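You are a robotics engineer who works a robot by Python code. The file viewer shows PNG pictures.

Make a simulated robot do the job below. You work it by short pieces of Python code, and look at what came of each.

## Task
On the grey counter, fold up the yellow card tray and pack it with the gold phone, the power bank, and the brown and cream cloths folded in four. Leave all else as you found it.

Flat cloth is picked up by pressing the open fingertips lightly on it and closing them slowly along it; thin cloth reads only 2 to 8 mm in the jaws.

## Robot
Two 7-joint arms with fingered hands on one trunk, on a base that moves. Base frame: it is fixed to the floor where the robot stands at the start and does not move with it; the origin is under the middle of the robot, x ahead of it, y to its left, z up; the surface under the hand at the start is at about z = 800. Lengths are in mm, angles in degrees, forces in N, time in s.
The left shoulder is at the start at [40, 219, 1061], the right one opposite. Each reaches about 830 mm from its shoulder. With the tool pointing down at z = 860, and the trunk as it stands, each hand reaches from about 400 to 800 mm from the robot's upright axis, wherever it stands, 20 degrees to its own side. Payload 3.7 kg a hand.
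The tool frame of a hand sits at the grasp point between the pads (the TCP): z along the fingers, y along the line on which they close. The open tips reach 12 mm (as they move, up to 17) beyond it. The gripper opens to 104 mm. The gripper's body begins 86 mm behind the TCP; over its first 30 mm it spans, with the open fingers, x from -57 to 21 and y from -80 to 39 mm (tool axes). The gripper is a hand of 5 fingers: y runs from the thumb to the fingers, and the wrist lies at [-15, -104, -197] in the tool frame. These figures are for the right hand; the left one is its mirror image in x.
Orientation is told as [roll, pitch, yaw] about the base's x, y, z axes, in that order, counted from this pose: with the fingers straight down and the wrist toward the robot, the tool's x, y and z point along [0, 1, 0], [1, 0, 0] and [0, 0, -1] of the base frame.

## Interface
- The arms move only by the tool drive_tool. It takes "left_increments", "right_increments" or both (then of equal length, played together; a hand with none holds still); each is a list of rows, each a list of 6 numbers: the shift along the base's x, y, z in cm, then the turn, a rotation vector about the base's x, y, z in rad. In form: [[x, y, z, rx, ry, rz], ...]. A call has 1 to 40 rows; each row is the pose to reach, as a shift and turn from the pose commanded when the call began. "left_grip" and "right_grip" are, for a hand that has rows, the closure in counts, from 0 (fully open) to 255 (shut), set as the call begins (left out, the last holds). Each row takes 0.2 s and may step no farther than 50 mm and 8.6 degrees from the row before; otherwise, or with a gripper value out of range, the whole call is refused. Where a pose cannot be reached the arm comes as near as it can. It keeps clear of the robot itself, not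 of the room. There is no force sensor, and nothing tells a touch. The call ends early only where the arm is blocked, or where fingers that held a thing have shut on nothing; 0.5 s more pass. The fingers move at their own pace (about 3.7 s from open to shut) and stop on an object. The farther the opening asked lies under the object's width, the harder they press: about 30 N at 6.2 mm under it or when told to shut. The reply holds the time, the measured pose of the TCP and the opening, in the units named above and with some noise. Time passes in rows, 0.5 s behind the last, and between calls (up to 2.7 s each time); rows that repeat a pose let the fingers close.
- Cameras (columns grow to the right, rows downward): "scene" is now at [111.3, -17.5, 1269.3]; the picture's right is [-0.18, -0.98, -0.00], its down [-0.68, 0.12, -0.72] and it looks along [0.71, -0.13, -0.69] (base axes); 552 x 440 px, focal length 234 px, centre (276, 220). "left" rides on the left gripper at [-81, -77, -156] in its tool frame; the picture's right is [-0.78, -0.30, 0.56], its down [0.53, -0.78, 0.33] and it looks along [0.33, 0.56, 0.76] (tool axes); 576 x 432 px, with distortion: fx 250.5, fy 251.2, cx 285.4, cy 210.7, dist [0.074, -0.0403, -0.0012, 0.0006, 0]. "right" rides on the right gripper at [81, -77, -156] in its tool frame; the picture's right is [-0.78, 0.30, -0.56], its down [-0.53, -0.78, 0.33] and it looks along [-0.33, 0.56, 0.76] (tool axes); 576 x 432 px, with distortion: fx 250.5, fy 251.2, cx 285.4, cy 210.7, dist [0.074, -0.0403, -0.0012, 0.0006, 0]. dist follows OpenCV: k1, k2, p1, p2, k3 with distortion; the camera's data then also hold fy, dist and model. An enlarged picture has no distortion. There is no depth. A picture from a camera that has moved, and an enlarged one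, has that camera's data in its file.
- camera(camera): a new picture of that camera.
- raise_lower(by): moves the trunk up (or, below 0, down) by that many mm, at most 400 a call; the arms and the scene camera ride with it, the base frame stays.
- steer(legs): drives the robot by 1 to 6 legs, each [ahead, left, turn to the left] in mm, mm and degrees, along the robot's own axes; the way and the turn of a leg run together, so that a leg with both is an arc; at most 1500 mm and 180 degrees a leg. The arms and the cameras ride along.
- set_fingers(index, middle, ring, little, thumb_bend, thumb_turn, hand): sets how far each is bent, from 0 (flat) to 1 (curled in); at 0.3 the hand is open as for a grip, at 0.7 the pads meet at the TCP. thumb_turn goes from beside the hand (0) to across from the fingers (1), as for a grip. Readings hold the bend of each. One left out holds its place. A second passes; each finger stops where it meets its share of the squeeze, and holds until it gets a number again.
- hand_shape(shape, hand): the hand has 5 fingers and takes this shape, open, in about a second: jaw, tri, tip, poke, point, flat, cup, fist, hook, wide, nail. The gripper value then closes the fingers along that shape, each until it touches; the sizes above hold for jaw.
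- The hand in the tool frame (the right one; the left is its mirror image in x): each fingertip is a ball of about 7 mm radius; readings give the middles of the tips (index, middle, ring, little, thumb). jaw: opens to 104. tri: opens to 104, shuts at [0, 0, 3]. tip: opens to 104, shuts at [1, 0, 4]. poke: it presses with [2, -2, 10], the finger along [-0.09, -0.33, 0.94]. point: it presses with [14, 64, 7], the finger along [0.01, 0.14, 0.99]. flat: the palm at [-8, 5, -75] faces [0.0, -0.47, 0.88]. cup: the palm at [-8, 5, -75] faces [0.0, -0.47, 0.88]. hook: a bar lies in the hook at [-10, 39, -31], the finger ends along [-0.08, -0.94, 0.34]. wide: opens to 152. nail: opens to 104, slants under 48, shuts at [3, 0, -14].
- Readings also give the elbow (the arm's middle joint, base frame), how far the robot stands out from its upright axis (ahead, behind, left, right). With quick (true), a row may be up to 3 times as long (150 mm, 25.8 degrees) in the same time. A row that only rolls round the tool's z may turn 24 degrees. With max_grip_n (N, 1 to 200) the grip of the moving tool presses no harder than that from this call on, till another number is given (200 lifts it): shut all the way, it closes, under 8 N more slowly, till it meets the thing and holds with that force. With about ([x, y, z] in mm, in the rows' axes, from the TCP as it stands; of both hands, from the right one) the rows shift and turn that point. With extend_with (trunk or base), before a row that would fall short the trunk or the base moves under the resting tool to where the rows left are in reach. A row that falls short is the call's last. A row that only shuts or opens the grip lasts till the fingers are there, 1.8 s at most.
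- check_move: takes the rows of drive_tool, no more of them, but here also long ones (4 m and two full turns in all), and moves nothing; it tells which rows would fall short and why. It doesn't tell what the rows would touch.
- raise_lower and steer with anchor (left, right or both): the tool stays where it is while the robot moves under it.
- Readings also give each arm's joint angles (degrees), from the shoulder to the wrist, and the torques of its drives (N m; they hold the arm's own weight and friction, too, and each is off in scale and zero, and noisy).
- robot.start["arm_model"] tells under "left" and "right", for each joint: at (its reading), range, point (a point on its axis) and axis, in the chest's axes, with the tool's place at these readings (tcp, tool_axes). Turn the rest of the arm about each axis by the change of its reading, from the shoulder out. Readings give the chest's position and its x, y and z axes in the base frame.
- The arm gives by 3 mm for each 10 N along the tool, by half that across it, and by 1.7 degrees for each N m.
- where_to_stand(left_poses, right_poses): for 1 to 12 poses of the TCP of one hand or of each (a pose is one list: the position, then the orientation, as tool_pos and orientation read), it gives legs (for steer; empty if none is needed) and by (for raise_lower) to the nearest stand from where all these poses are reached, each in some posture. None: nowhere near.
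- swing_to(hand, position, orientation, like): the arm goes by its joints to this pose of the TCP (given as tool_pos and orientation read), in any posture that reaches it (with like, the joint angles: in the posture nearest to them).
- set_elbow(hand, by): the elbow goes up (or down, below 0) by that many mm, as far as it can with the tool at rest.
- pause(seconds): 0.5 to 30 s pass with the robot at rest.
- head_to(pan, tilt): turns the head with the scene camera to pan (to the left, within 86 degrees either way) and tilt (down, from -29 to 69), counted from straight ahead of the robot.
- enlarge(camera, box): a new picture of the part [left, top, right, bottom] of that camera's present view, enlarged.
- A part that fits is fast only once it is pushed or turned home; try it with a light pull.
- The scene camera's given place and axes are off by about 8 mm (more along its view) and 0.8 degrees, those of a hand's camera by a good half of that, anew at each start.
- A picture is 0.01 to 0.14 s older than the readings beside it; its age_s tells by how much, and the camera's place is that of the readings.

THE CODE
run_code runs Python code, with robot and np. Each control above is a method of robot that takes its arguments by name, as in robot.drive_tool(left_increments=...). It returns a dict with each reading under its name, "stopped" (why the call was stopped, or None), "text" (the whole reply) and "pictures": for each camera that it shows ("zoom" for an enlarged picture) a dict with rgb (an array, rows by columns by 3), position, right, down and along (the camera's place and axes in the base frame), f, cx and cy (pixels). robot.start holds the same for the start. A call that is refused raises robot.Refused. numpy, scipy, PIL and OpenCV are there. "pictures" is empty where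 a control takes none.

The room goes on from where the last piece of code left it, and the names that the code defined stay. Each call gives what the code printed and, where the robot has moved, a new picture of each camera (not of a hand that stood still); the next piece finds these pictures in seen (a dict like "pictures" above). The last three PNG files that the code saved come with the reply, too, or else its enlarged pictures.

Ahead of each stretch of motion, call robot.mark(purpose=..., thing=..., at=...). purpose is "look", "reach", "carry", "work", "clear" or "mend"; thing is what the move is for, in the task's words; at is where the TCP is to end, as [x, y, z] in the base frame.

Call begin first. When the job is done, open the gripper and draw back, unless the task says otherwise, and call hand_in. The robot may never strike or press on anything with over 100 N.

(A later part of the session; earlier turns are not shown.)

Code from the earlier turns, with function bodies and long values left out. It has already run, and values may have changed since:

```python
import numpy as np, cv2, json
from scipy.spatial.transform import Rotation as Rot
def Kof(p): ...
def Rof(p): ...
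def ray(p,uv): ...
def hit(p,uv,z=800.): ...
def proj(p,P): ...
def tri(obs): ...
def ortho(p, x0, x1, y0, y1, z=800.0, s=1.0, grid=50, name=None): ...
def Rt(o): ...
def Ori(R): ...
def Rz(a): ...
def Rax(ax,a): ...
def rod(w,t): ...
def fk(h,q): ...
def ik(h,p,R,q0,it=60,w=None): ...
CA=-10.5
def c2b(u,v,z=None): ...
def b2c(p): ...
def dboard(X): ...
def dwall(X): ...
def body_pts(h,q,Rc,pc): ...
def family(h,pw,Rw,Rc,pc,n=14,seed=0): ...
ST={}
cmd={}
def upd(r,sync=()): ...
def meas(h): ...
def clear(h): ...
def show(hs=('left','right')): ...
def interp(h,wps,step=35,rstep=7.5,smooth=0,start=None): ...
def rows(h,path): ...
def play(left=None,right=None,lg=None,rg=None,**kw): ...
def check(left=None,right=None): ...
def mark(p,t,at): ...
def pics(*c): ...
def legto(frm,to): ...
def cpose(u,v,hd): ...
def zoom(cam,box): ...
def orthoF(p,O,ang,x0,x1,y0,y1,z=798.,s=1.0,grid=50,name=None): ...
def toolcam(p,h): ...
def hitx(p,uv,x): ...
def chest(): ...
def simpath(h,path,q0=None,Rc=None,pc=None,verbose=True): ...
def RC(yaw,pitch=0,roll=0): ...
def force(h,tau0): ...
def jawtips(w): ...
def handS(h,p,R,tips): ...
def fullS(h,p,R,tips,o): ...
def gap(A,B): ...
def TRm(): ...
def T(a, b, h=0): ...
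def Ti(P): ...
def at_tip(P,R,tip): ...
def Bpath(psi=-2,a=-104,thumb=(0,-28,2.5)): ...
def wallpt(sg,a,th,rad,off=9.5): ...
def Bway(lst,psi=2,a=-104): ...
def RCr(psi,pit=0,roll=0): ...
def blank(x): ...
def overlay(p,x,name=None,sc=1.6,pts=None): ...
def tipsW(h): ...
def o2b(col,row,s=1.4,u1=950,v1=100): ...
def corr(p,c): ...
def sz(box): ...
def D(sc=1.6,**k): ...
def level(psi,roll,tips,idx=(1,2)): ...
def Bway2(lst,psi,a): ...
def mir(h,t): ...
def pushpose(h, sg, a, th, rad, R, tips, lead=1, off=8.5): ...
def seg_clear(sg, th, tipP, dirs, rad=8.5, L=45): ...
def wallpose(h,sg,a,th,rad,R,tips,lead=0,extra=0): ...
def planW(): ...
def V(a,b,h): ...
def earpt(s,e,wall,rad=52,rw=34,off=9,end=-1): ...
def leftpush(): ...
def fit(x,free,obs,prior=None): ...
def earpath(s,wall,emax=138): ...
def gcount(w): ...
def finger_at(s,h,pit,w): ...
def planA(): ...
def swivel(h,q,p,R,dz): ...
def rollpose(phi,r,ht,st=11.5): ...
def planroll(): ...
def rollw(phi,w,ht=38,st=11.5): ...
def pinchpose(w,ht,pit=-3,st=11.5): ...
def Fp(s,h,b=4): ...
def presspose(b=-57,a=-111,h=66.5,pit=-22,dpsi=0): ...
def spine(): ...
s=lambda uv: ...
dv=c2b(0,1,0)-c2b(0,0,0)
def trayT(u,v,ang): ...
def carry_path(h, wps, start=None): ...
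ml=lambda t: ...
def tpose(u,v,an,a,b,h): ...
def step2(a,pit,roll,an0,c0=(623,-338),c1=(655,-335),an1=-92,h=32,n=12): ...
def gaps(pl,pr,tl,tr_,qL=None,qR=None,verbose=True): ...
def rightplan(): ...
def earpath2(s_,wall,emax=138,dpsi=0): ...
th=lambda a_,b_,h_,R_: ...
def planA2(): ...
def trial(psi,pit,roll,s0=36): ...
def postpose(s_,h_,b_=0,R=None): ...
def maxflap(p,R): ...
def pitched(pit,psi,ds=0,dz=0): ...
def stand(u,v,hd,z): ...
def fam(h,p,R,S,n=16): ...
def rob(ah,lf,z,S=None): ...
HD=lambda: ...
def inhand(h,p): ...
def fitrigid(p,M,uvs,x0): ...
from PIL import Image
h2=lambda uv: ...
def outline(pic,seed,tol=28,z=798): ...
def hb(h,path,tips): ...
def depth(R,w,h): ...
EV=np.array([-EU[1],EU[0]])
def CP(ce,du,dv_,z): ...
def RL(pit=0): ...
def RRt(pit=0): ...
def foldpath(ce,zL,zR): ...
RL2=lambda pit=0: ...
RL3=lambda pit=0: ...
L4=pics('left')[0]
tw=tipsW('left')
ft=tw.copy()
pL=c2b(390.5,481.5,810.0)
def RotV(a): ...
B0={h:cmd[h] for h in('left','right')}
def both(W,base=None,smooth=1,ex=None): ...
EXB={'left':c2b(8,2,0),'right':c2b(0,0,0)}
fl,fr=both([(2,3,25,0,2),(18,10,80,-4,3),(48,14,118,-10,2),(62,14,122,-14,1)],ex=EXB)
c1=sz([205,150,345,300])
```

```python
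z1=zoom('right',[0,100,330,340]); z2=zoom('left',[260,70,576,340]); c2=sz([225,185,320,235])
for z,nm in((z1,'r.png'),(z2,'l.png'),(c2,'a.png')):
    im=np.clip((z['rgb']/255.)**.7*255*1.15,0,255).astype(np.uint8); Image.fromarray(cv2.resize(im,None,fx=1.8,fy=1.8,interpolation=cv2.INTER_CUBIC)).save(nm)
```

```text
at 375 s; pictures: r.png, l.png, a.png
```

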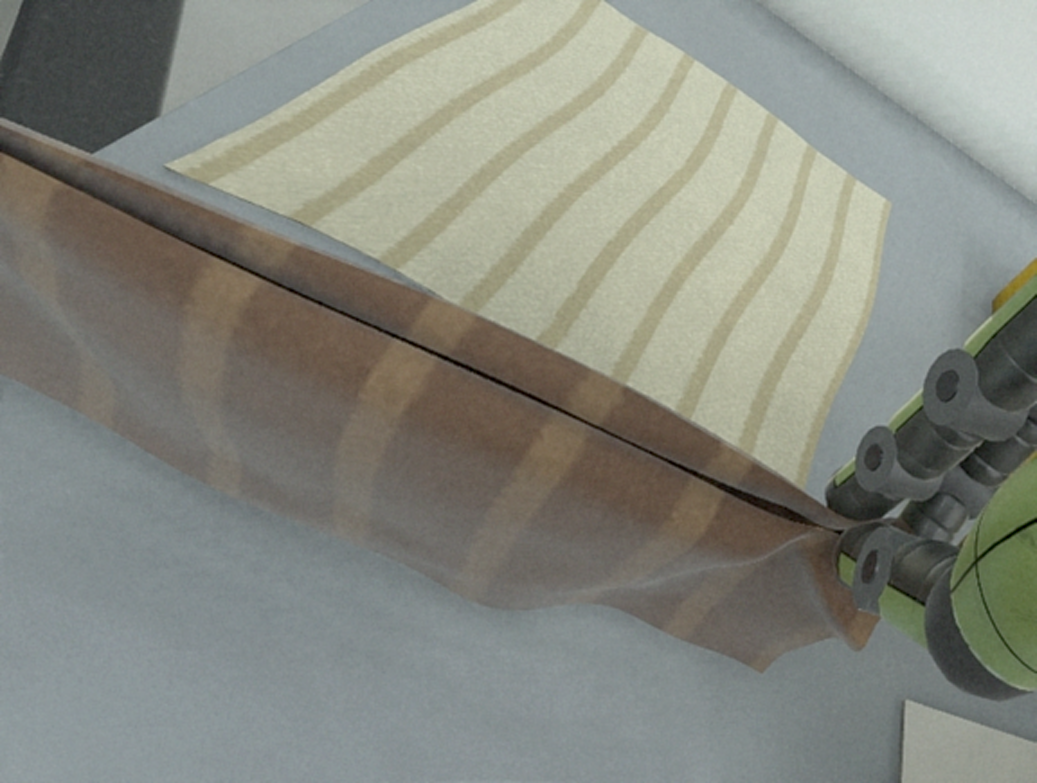

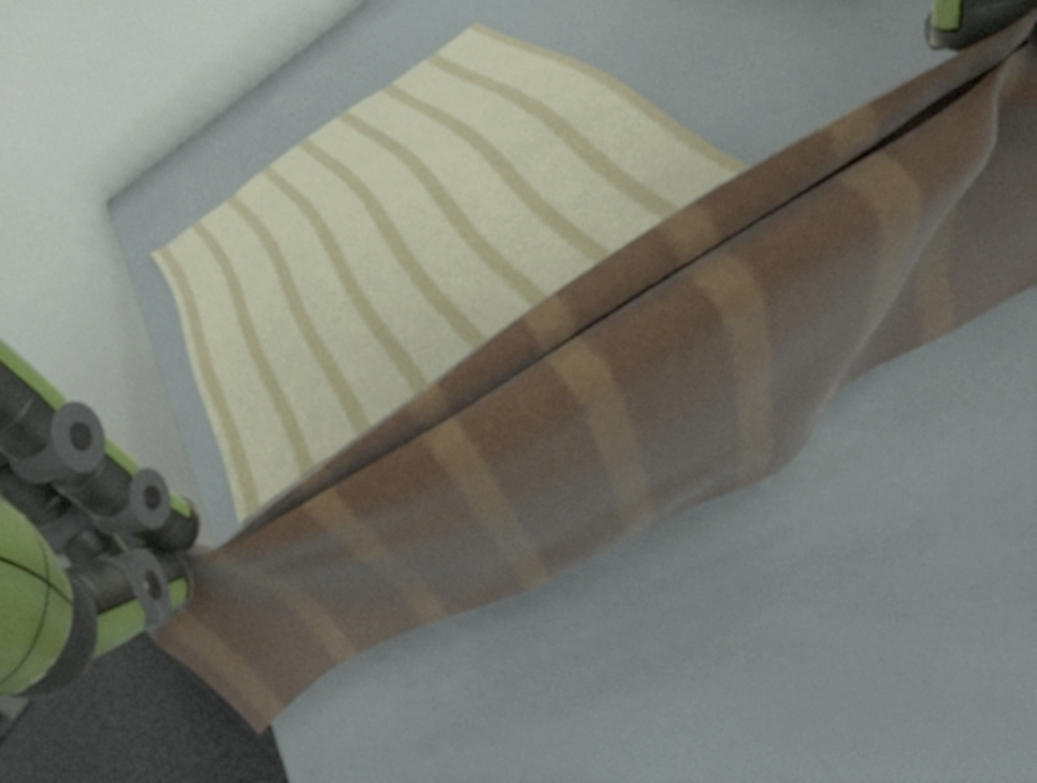

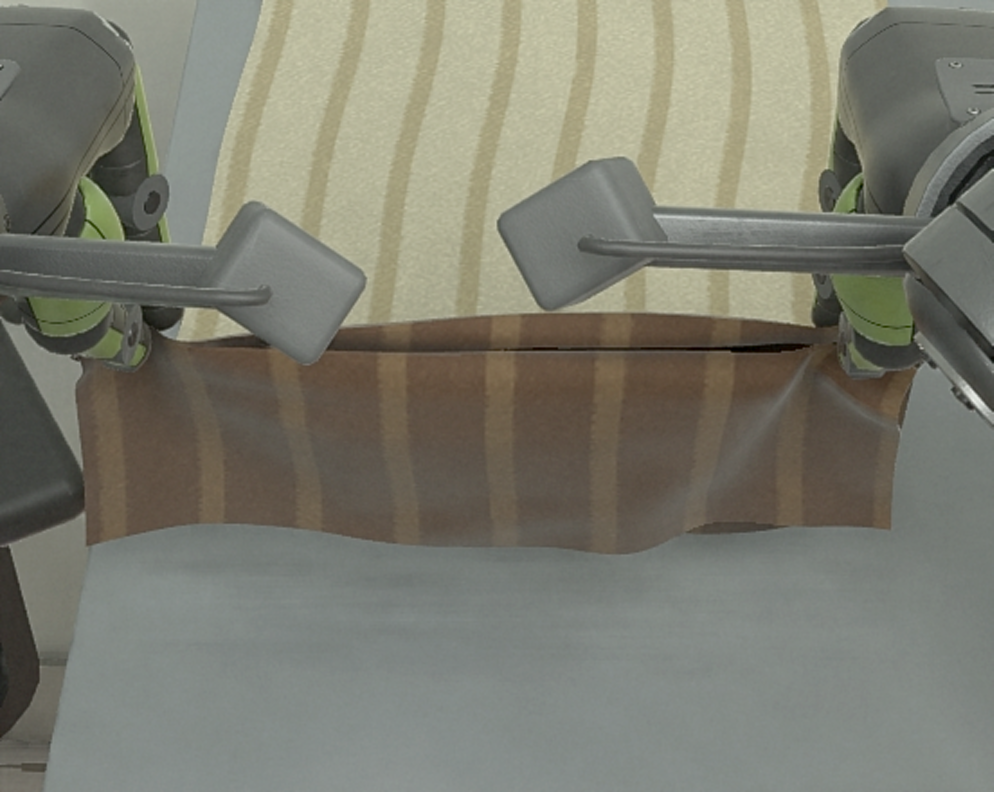

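```python
def both2(W,ex=None,smooth=1):
    out={}
    for h in('left','right'):
        p,R=B0[h]; e=(ex or {}).get(h,np.zeros(3))
        out[h]=interp(h,[(p+c2b(du,dv_,dz)+e,RotV(pi)@R,n) for (du,dv_,dz,pi,n) in W],smooth=smooth)
    return out['left'],out['right']
fl,fr=both2([(52,13,106,-19,1),(25,11,82,-25,2),(-10,8,54,-31,2),(-44,4,29,-35,2),(-72,0,15,-35,2)],ex=EXB)
gaps(fl,fr,ml(jawtips(0)),jawtips(0)); print('hand-board',hb('right',fr,jawtips(0)))
print(robot.check_move(left_increments=rows('left',fl),right_increments=rows('right',fr))['text'][:600])
mark('work','brown cloth',fl[-1][0])
r=play(fl,fr); show()
c1=sz([205,185,345,310]); overlay(c1,None,'a.png')
```

```text
left end q [  53.9   37.7 -113.7  114.4  -35.6  -82.1  115.5] elbow c [ 136.9  785.8 1050.4] min board 223 wall 459 err 0.0
right end q [ -1.1  26.9 -46.  113.9 -49.2 -54.2  76. ] elbow c [-69.6  39.3 923. ] min board 24 wall 462 err 0.0
gaps [-3, -3, -3, -3, -3, -3, -3, -3, -3]
hand-board 21.712938092351088
every row is in reach
left fingertips at the last pose, as now bent (base frame): [[410.0, 407.0, 823.0], [415.0, 428.0, 821.0], [418.0, 445.0, 823.0], [416.0, 461.0, 833.0], [403.0, 416.0, 816.0]]
right fingertips at the last pose, as now bent (base frame): [[371.0, 219.0, 819.0], [366.0, 199.0, 817.0], [363.0, 182.0, 820.0], [354.0, 170.0, 830.0], [361.0, 213.0, 813.0]]
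t 377.7 stopped None base [-42.0, 403.0, -11.0] chest z 1211.1
left pos [410.  417.6 825.6] c [327.  485.3 825.6] ori [-3.6, -37.1, -14.2] err [0.9 1.7 0.6] w 0.0 jaw
    q [53.3, 38.5, -112.9, 114.7, -36.0, -81.5, 115.1] elbow c [ 132.4  788.3 1049.8] clear board 256 wall 603
right pos [369.1 209.  821.7] c [324.8 272.8 821.7] ori [2.6, -35.9, -14.1] err [-0.2  1.2  0.4] w 0.0 jaw
    q [-0.8, 26.7, -46.4, 114.2, -49.0, -54.9, 75.3] elbow c [-69.3  39.  922. ] clear board 55 wall 606
at 378 s; pictures: scene, right, left, a.png
```

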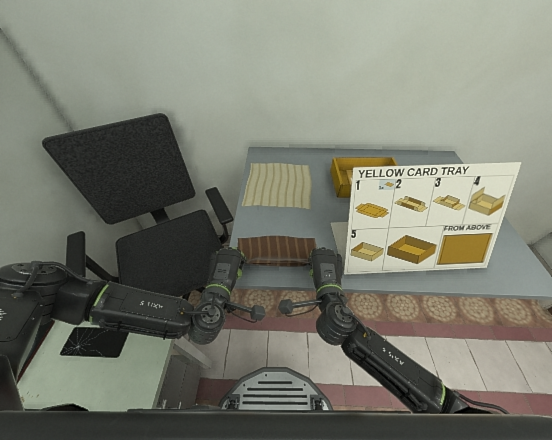

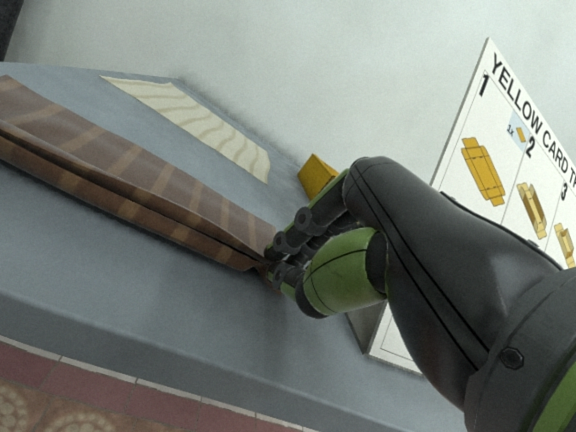

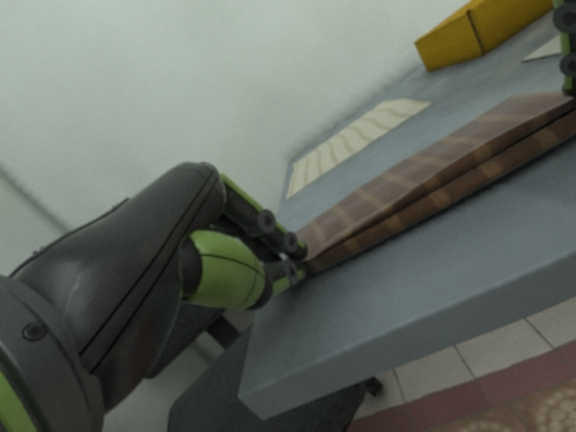

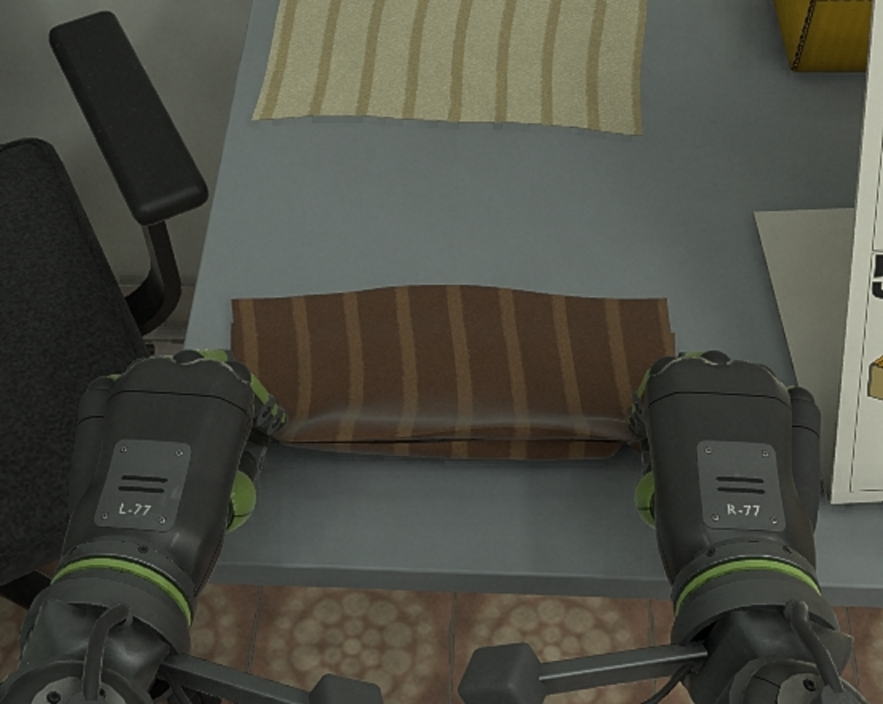

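```python
def gam(z,nm,f=1.8):
    im=np.clip((z['rgb']/255.)**.7*255*1.15,0,255).astype(np.uint8); Image.fromarray(cv2.resize(im,None,fx=f,fy=f,interpolation=cv2.INTER_CUBIC)).save(nm)
z1=zoom('right',[120,150,330,310]); z2=zoom('left',[260,150,470,310]); c2=sz([230,222,322,280])
gam(z1,'r.png'); gam(z2,'l.png'); gam(c2,'a.png',2.2)
print([b2c(hit(c1,s(uv),799)[0]).round().tolist() for uv in [(232,299),(232,322),(667,298),(674,333),(450,285)]])
```

```text
[[416.0, 502.0, 799.0], [400.0, 500.0, 799.0], [415.0, 254.0, 799.0], [391.0, 252.0, 799.0], [425.0, 377.0, 799.0]]
at 378 s; pictures: r.png, l.png, a.png
```

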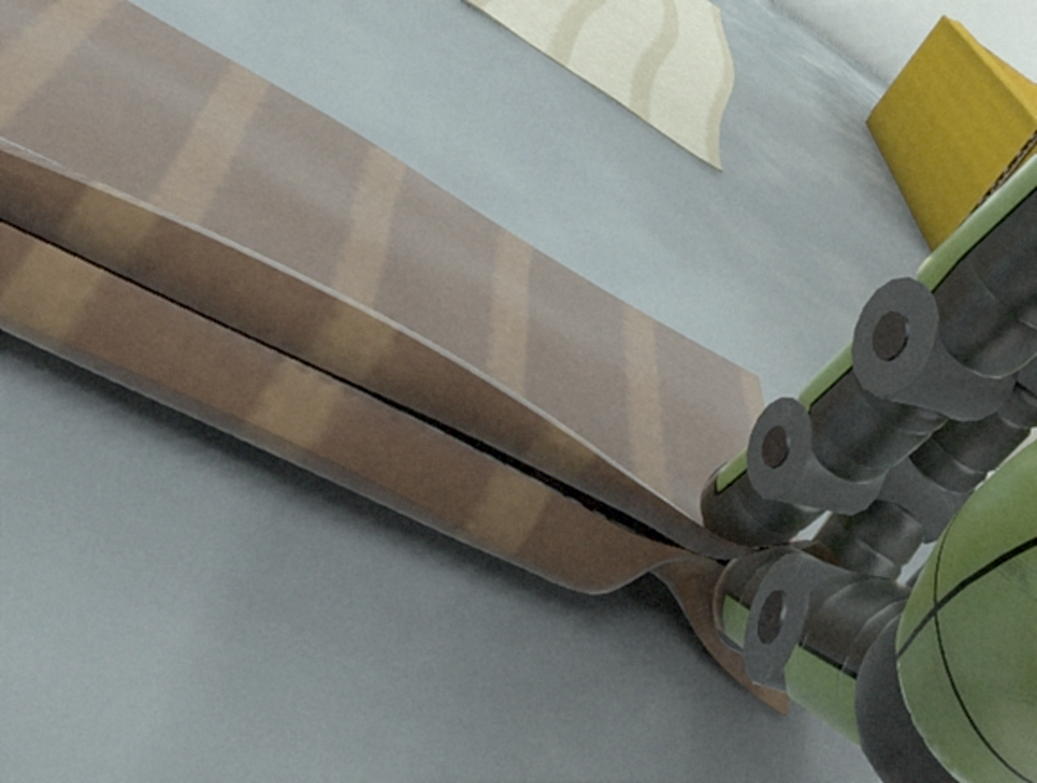

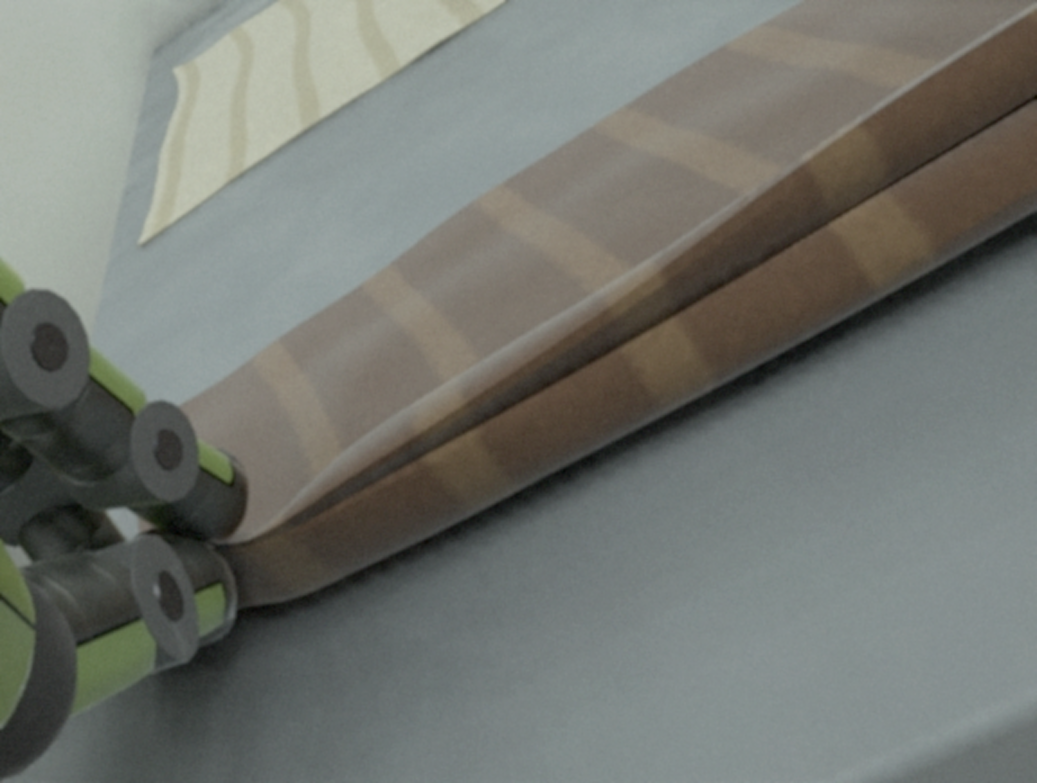

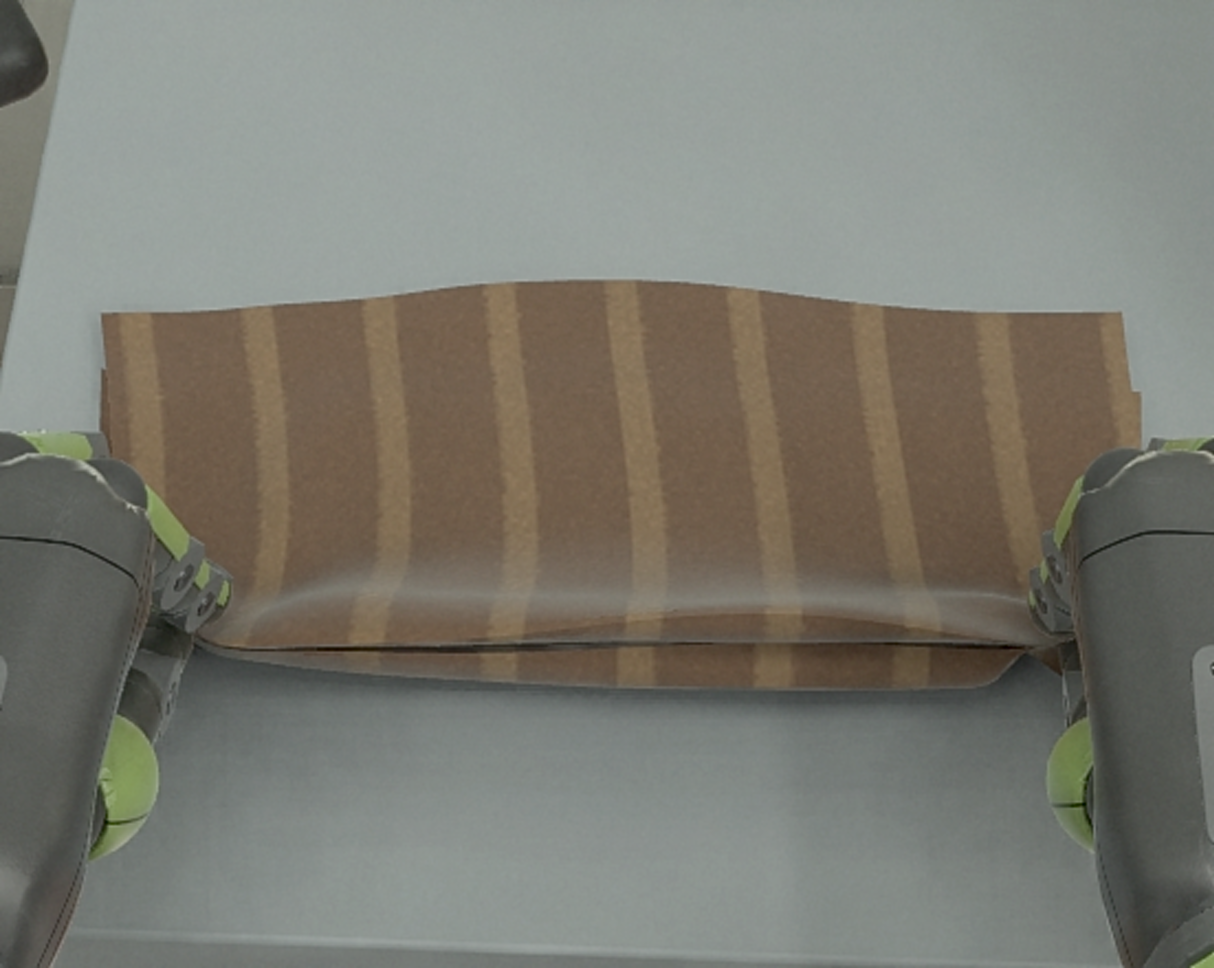

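```python
fl,fr=both2([(-72,0,19,-35,3),(-74,0,24,-32,2),(-72,0,48,-8,4)],ex=EXB,smooth=0)
gaps(fl,fr,ml(jawtips(40)),jawtips(40)); print('hand-board',hb('right',fr,jawtips(40)))
mark('clear','brown cloth',fl[-1][0])
r=play(fl,fr,lg=gcount(42),rg=gcount(42)); show()
c2=sz([225,210,327,290]); gam(c2,'a.png',2)
```

```text
left end q [  68.4   41.1 -104.1  121.8   11.4  -72.9   98.3] elbow c [ 160.5  799.7 1114. ] min board 246 wall 567 err 0.0
right end q [ 14.7  25.2 -40.7 121.4  -3.6 -82.1  51.2] elbow c [  9.9  45.6 933.2] min board 46 wall 570 err 0.0
gaps [-3, -3, -3, -3, -3, -3, -3, -3, -3]
hand-board 19.12403844272762
t 380.0 stopped None base [-42.0, 403.0, -11.0] chest z 1211.1
left pos [410.2 418.6 858. ] c [327.  486.3 858. ] ori [-3.7, -9.9, -14.1] err [1.1 2.7 0. ] w 42.0 jaw
    q [68.5, 41.9, -104.2, 122.6, 11.2, -72.8, 98.5] elbow c [ 158.4  802.3 1116. ] clear board 250 wall 568
right pos [369.4 209.9 854.9] c [325.  273.7 854.9] ori [2.8, -8.9, -14.3] err [0.1 2.1 0.6] w 42.1 jaw
    q [14.7, 24.7, -41.0, 122.0, -4.2, -83.1, 51.0] elbow c [ 10.4  47.6 931.1] clear board 50 wall 572
at 380 s; pictures: scene, right, left, a.png
```

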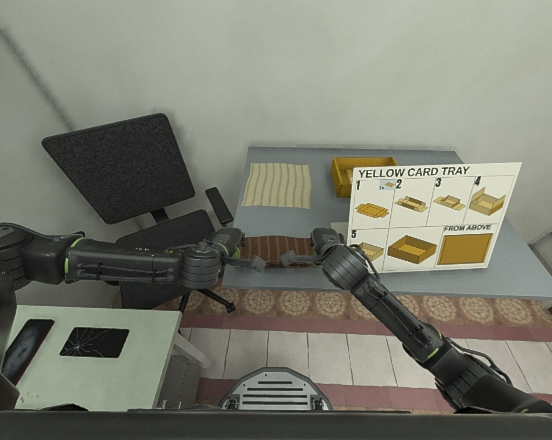

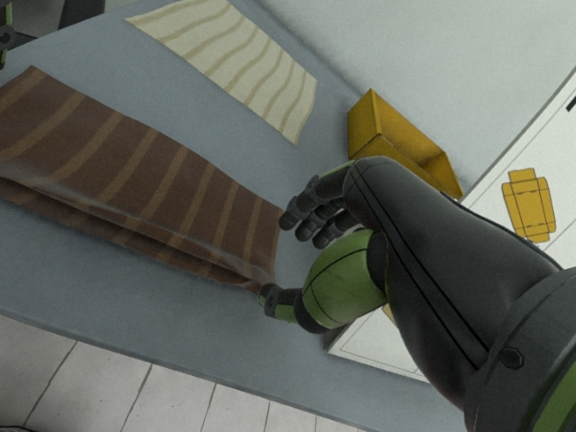

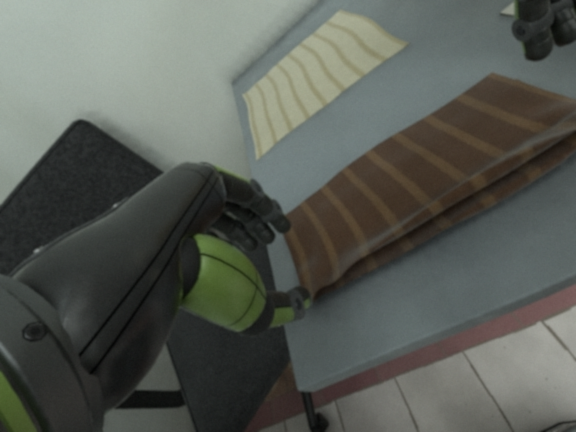

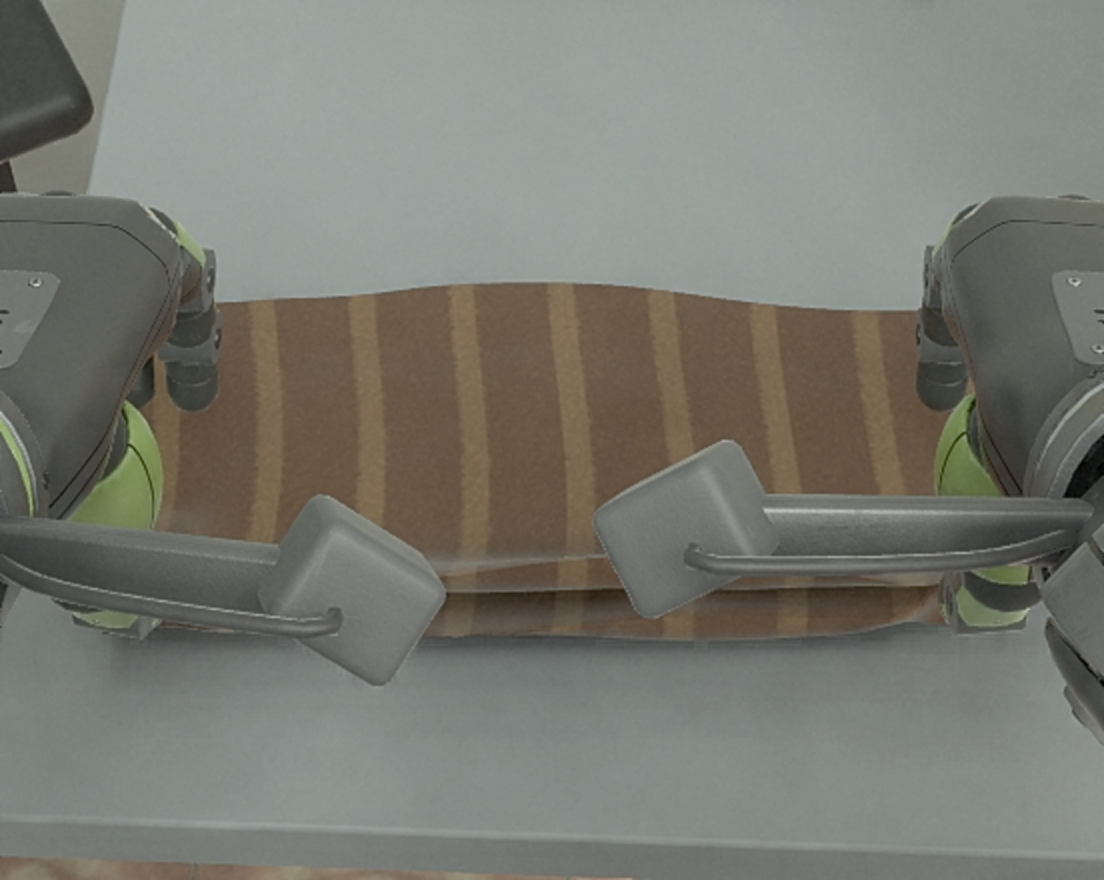

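```python
z1=zoom('right',[110,160,320,320]); z2=zoom('left',[260,170,470,330]); 
gam(z1,'r.png'); gam(z2,'l.png')
L5,R5=pics('left','right')
z3=zoom('right',[0,50,320,290]); gam(z3,'a.png')
```

```text
at 380 s; pictures: r.png, l.png, a.png
```

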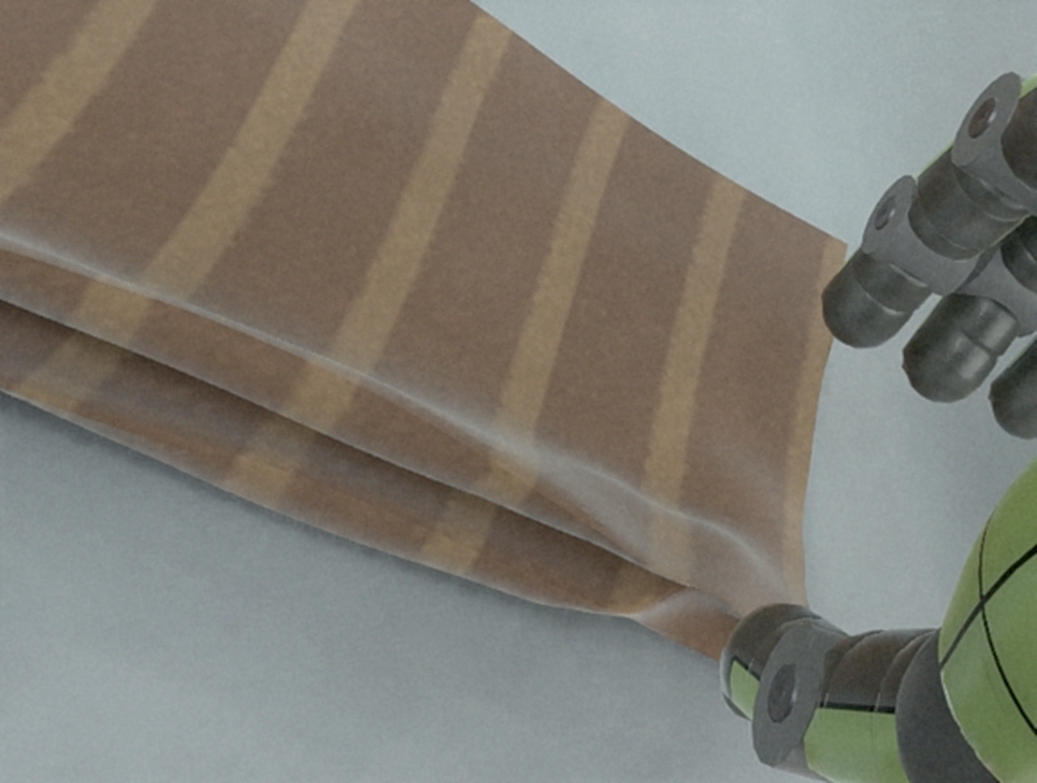

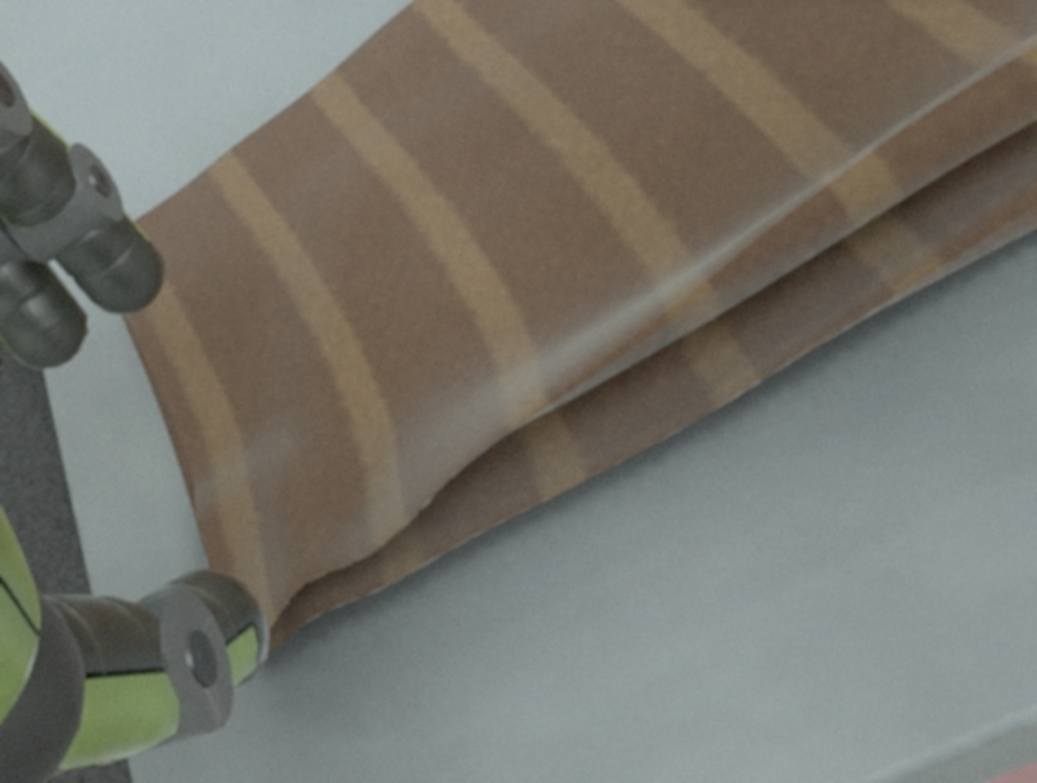

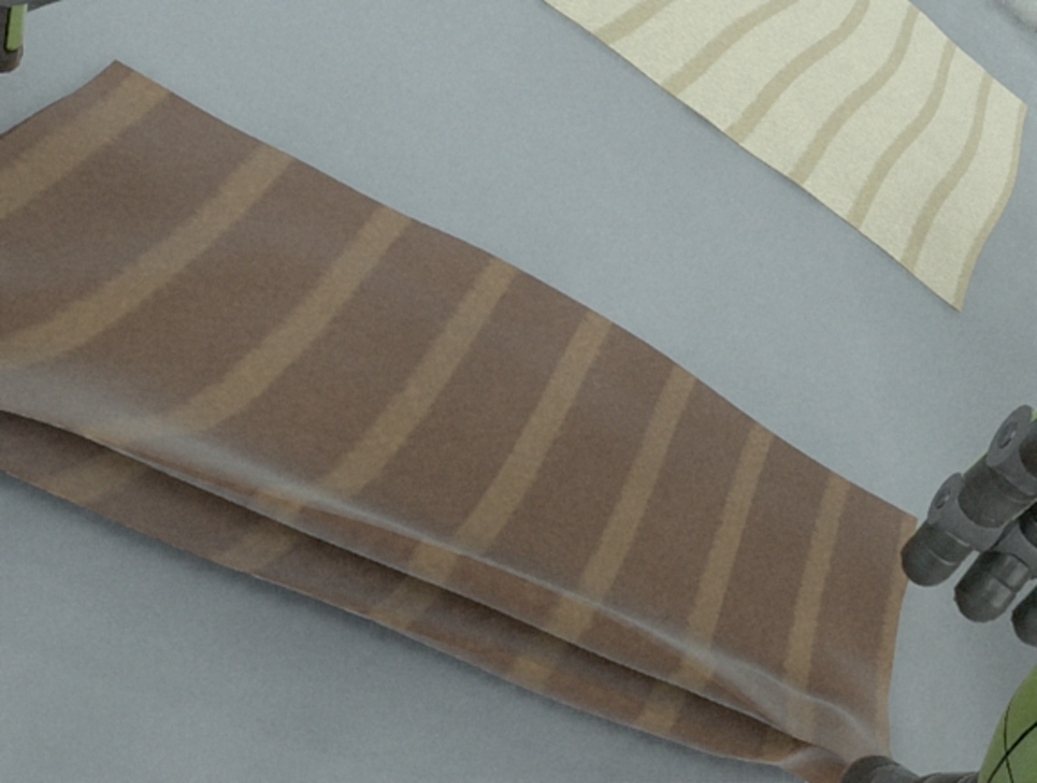

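```python
def topview(pic,z,u0,u1,v0,v1,k=3,g=.7):
    U,Vv=np.meshgrid(np.arange(u1,u0,-1/k),np.arange(v1,v0,-1/k),indexing='ij')
    ca,sa=np.cos(np.radians(CA)),np.sin(np.radians(CA))
    P=np.c_[(U*ca-Vv*sa).ravel(),(U*sa+Vv*ca).ravel(),np.full(U.size,z)]
    uv=proj(pic,P).astype(np.float32)
    im=cv2.remap(pic['rgb'],uv[:,0].reshape(U.shape),uv[:,1].reshape(U.shape),cv2.INTER_CUBIC)
    im=np.clip((im/255.)**g*255*1.1,0,255).astype(np.uint8); ov=im.copy()
    for u in np.arange(np.ceil(u0/20)*20,u1,20):
        y=int((u1-u)*k); cv2.line(ov,(0,y),(im.shape[1],y),(0,255,255),1); cv2.putText(im,str(int(u)),(2,y-2),0,.4,(255,255,255),1); cv2.putText(ov,str(int(u)),(2,y-2),0,.4,(255,255,255),1)
    for v in np.arange(np.ceil(v0/20)*20,v1,20):
        x=int((v1-v)*k); cv2.line(ov,(x,0),(x,im.shape[0]),(0,255,255),1); cv2.putText(im,str(int(v)),(x+2,10),0,.35,(255,255,255),1); cv2.putText(ov,str(int(v)),(x+2,10),0,.35,(255,255,255),1)
    return cv2.addWeighted(ov,.22,im,.78,0)
Image.fromarray(np.vstack([topview(p_,z,270,445,220,535) for p_,z in((c2,799),(L5,801))])).save('a.png')
Image.fromarray(np.vstack([topview(p_,z,270,445,220,535) for p_,z in((R5,798),(z3,798))])).save('r.png')
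```

```text
at 380 s; pictures: a.png, r.png
```

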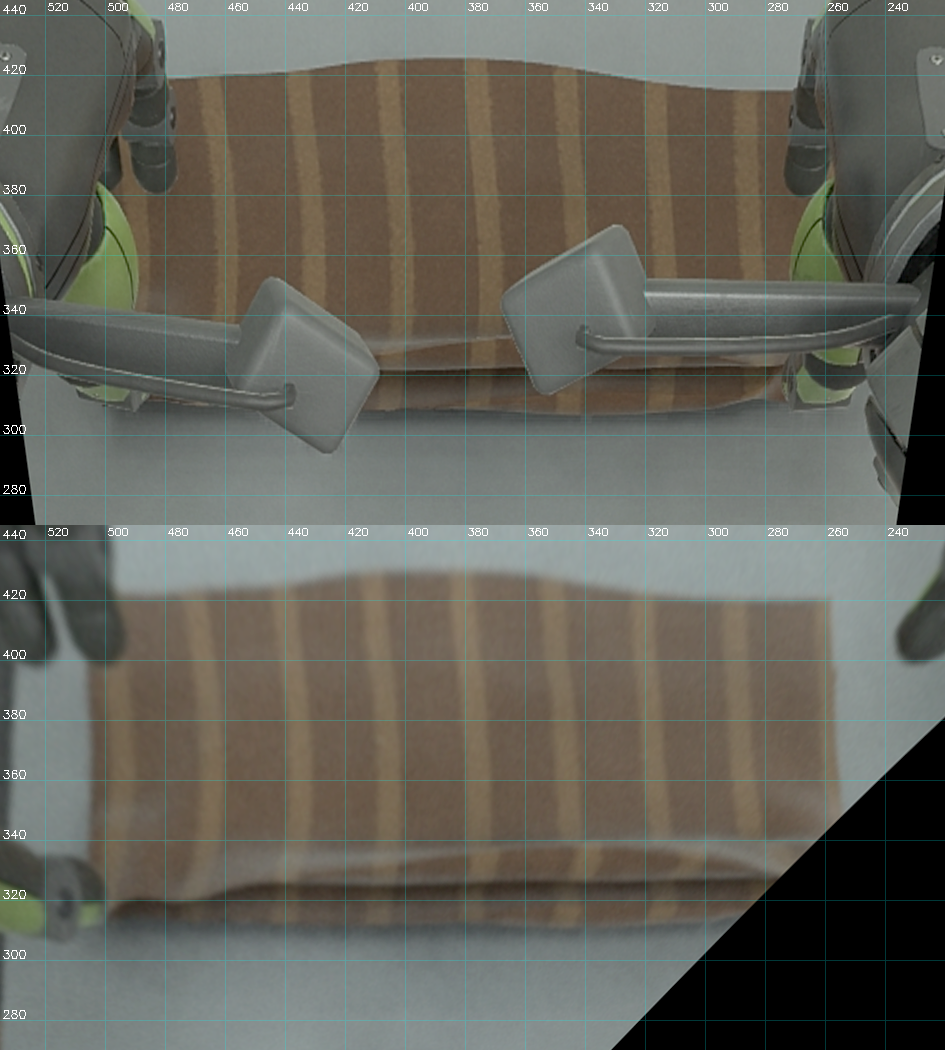

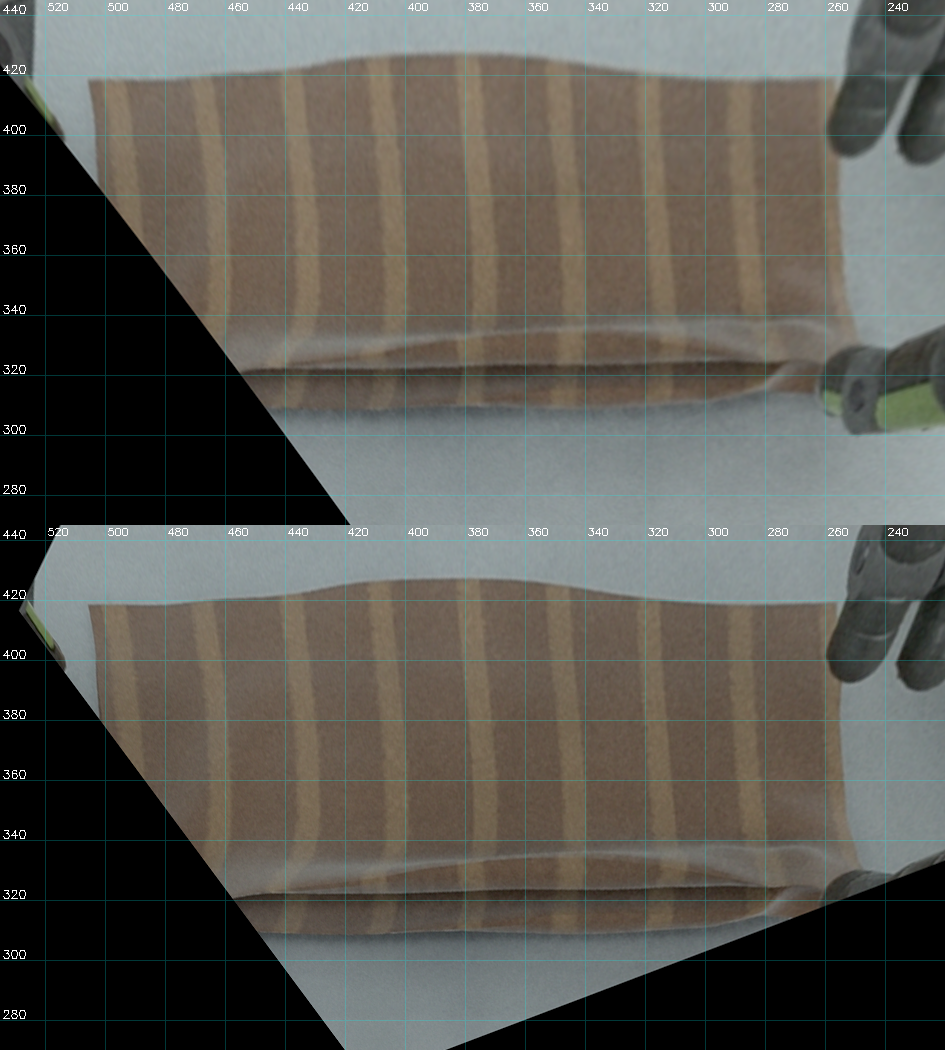

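```python
def tipsT(h): return np.array(ST[h+'_fingertips'],float)
G={}
for h,zt,dr in(('left',807.6,18),('right',805.4,23)):
    R=RotV(8)@B0[h][1]; t=tipsT(h)@R.T; k=np.argmin(t[:3,2]); pc_=b2c(cmd[h][0]); 
    p=c2b(356,pc_[1],0)-np.r_[t[1,:2]-dv[:2]*(t[1,:2]@dv[:2]),0]; p[2]=zt-t[k,2]
    G[h]=interp(h,[(p+[0,0,12],R,3),(p,R,2),(p,R,1),(p+c2b(-dr,0,0),R,4)])
    print(h,b2c(p).round(1),(t[:,2]+p[2]).round(1))
gaps(G['left'],G['right'],ml(jawtips(42)),jawtips(42)); print('hand-board',hb('right',G['right'],jawtips(42)))
mark('mend','brown cloth',G['left'][-1][0])
r=play(G['left'],G['right']); show()
L5,R5=pics('left','right'); c2=sz([225,210,327,290])
Image.fromarray(np.vstack([topview(p_,z,260,440,220,535) for p_,z in((L5,801),(R5,798))])).save('a.png')
z1=zoom('right',[110,160,320,320]); gam(z1,'r.png')
```

```text
left [328.6 483.5 815. ] [808.8 807.6 810.7 821.4 814.6]
right [329.5 271.7 813.8] [807.1 805.4 809.6 820.3 814.3]
left end q [  69.6   38.4 -104.3  113.4   30.9  -66.4   91. ] elbow c [ 171.9  787.6 1115.9] min board 217 wall 541 err 0.0
right end q [ 17.1  22.9 -38.3 113.9   9.7 -88.8  47.5] elbow c [ 24.3  56.9 932.8] min board 18 wall 541 err 0.0
gaps [-3, -2, -2, -2, -2, -2, -3, -3, -3, -3]
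hand-board 11.075356733696744
t 382.4 stopped None base [-42.0, 403.0, -11.0] chest z 1210.7
left pos [394.3 420.7 816. ] c [311.  485.5 816. ] ori [-3.5, 5.9, -14.1] err [0.8 1.9 1. ] w 42.1 jaw
    q [70.7, 38.9, -105.4, 114.1, 30.9, -66.1, 91.8] elbow c [ 171.1  788.4 1120.8] clear board 228 wall 560
right pos [350.6 212.5 814.6] c [306.  272.8 814.6] ori [2.9, 7.0, -14.2] err [-0.3  1.2  0.8] w 42.1 jaw
    q [17.0, 22.3, -38.1, 114.4, 9.1, -89.6, 47.1] elbow c [ 23.5  59.3 930.9] clear board 33 wall 565
at 382 s; pictures: scene, right, left, a.png, r.png
```

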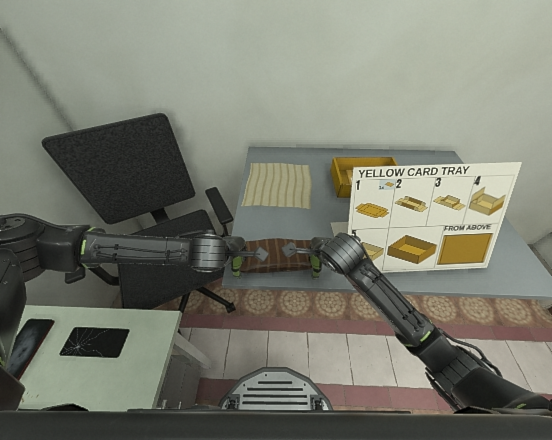

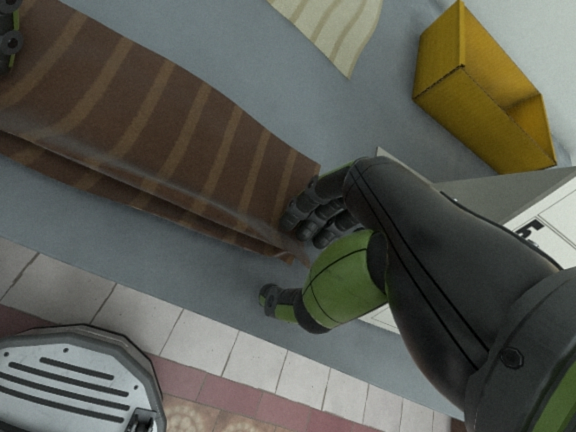

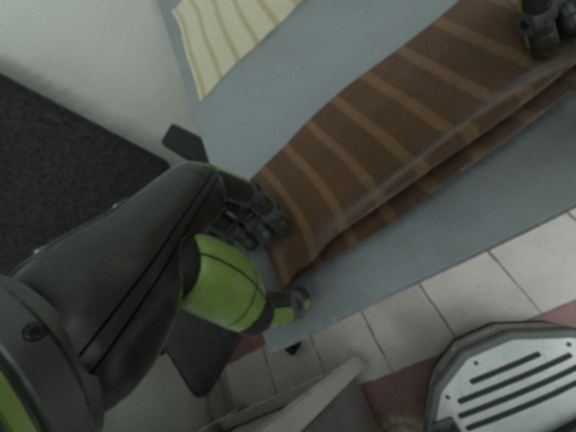

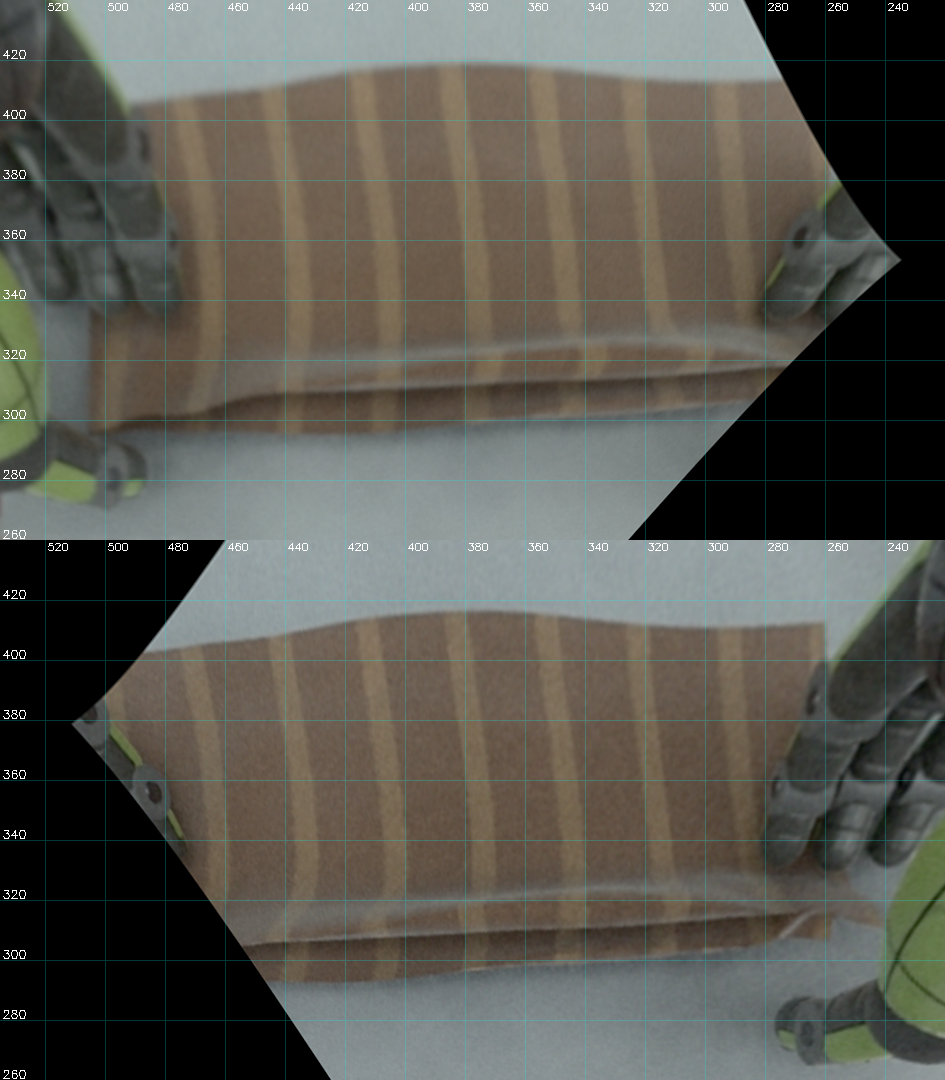

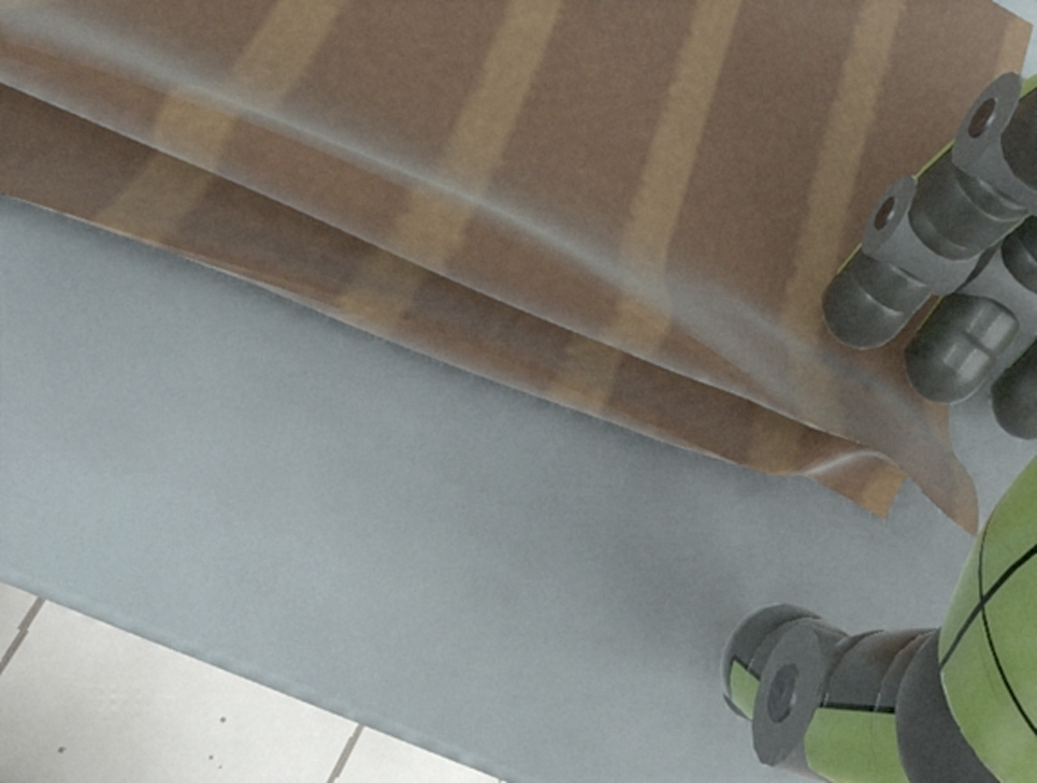

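```python
zl=zoom('left',[250,210,370,300]); zr=zoom('right',[225,205,335,290]); c3=sz([228,232,328,290])
gam(zl,'l.png'); gam(zr,'r.png'); gam(c3,'a.png',2.2)
```

```text
at 382 s; pictures: l.png, r.png, a.png
```

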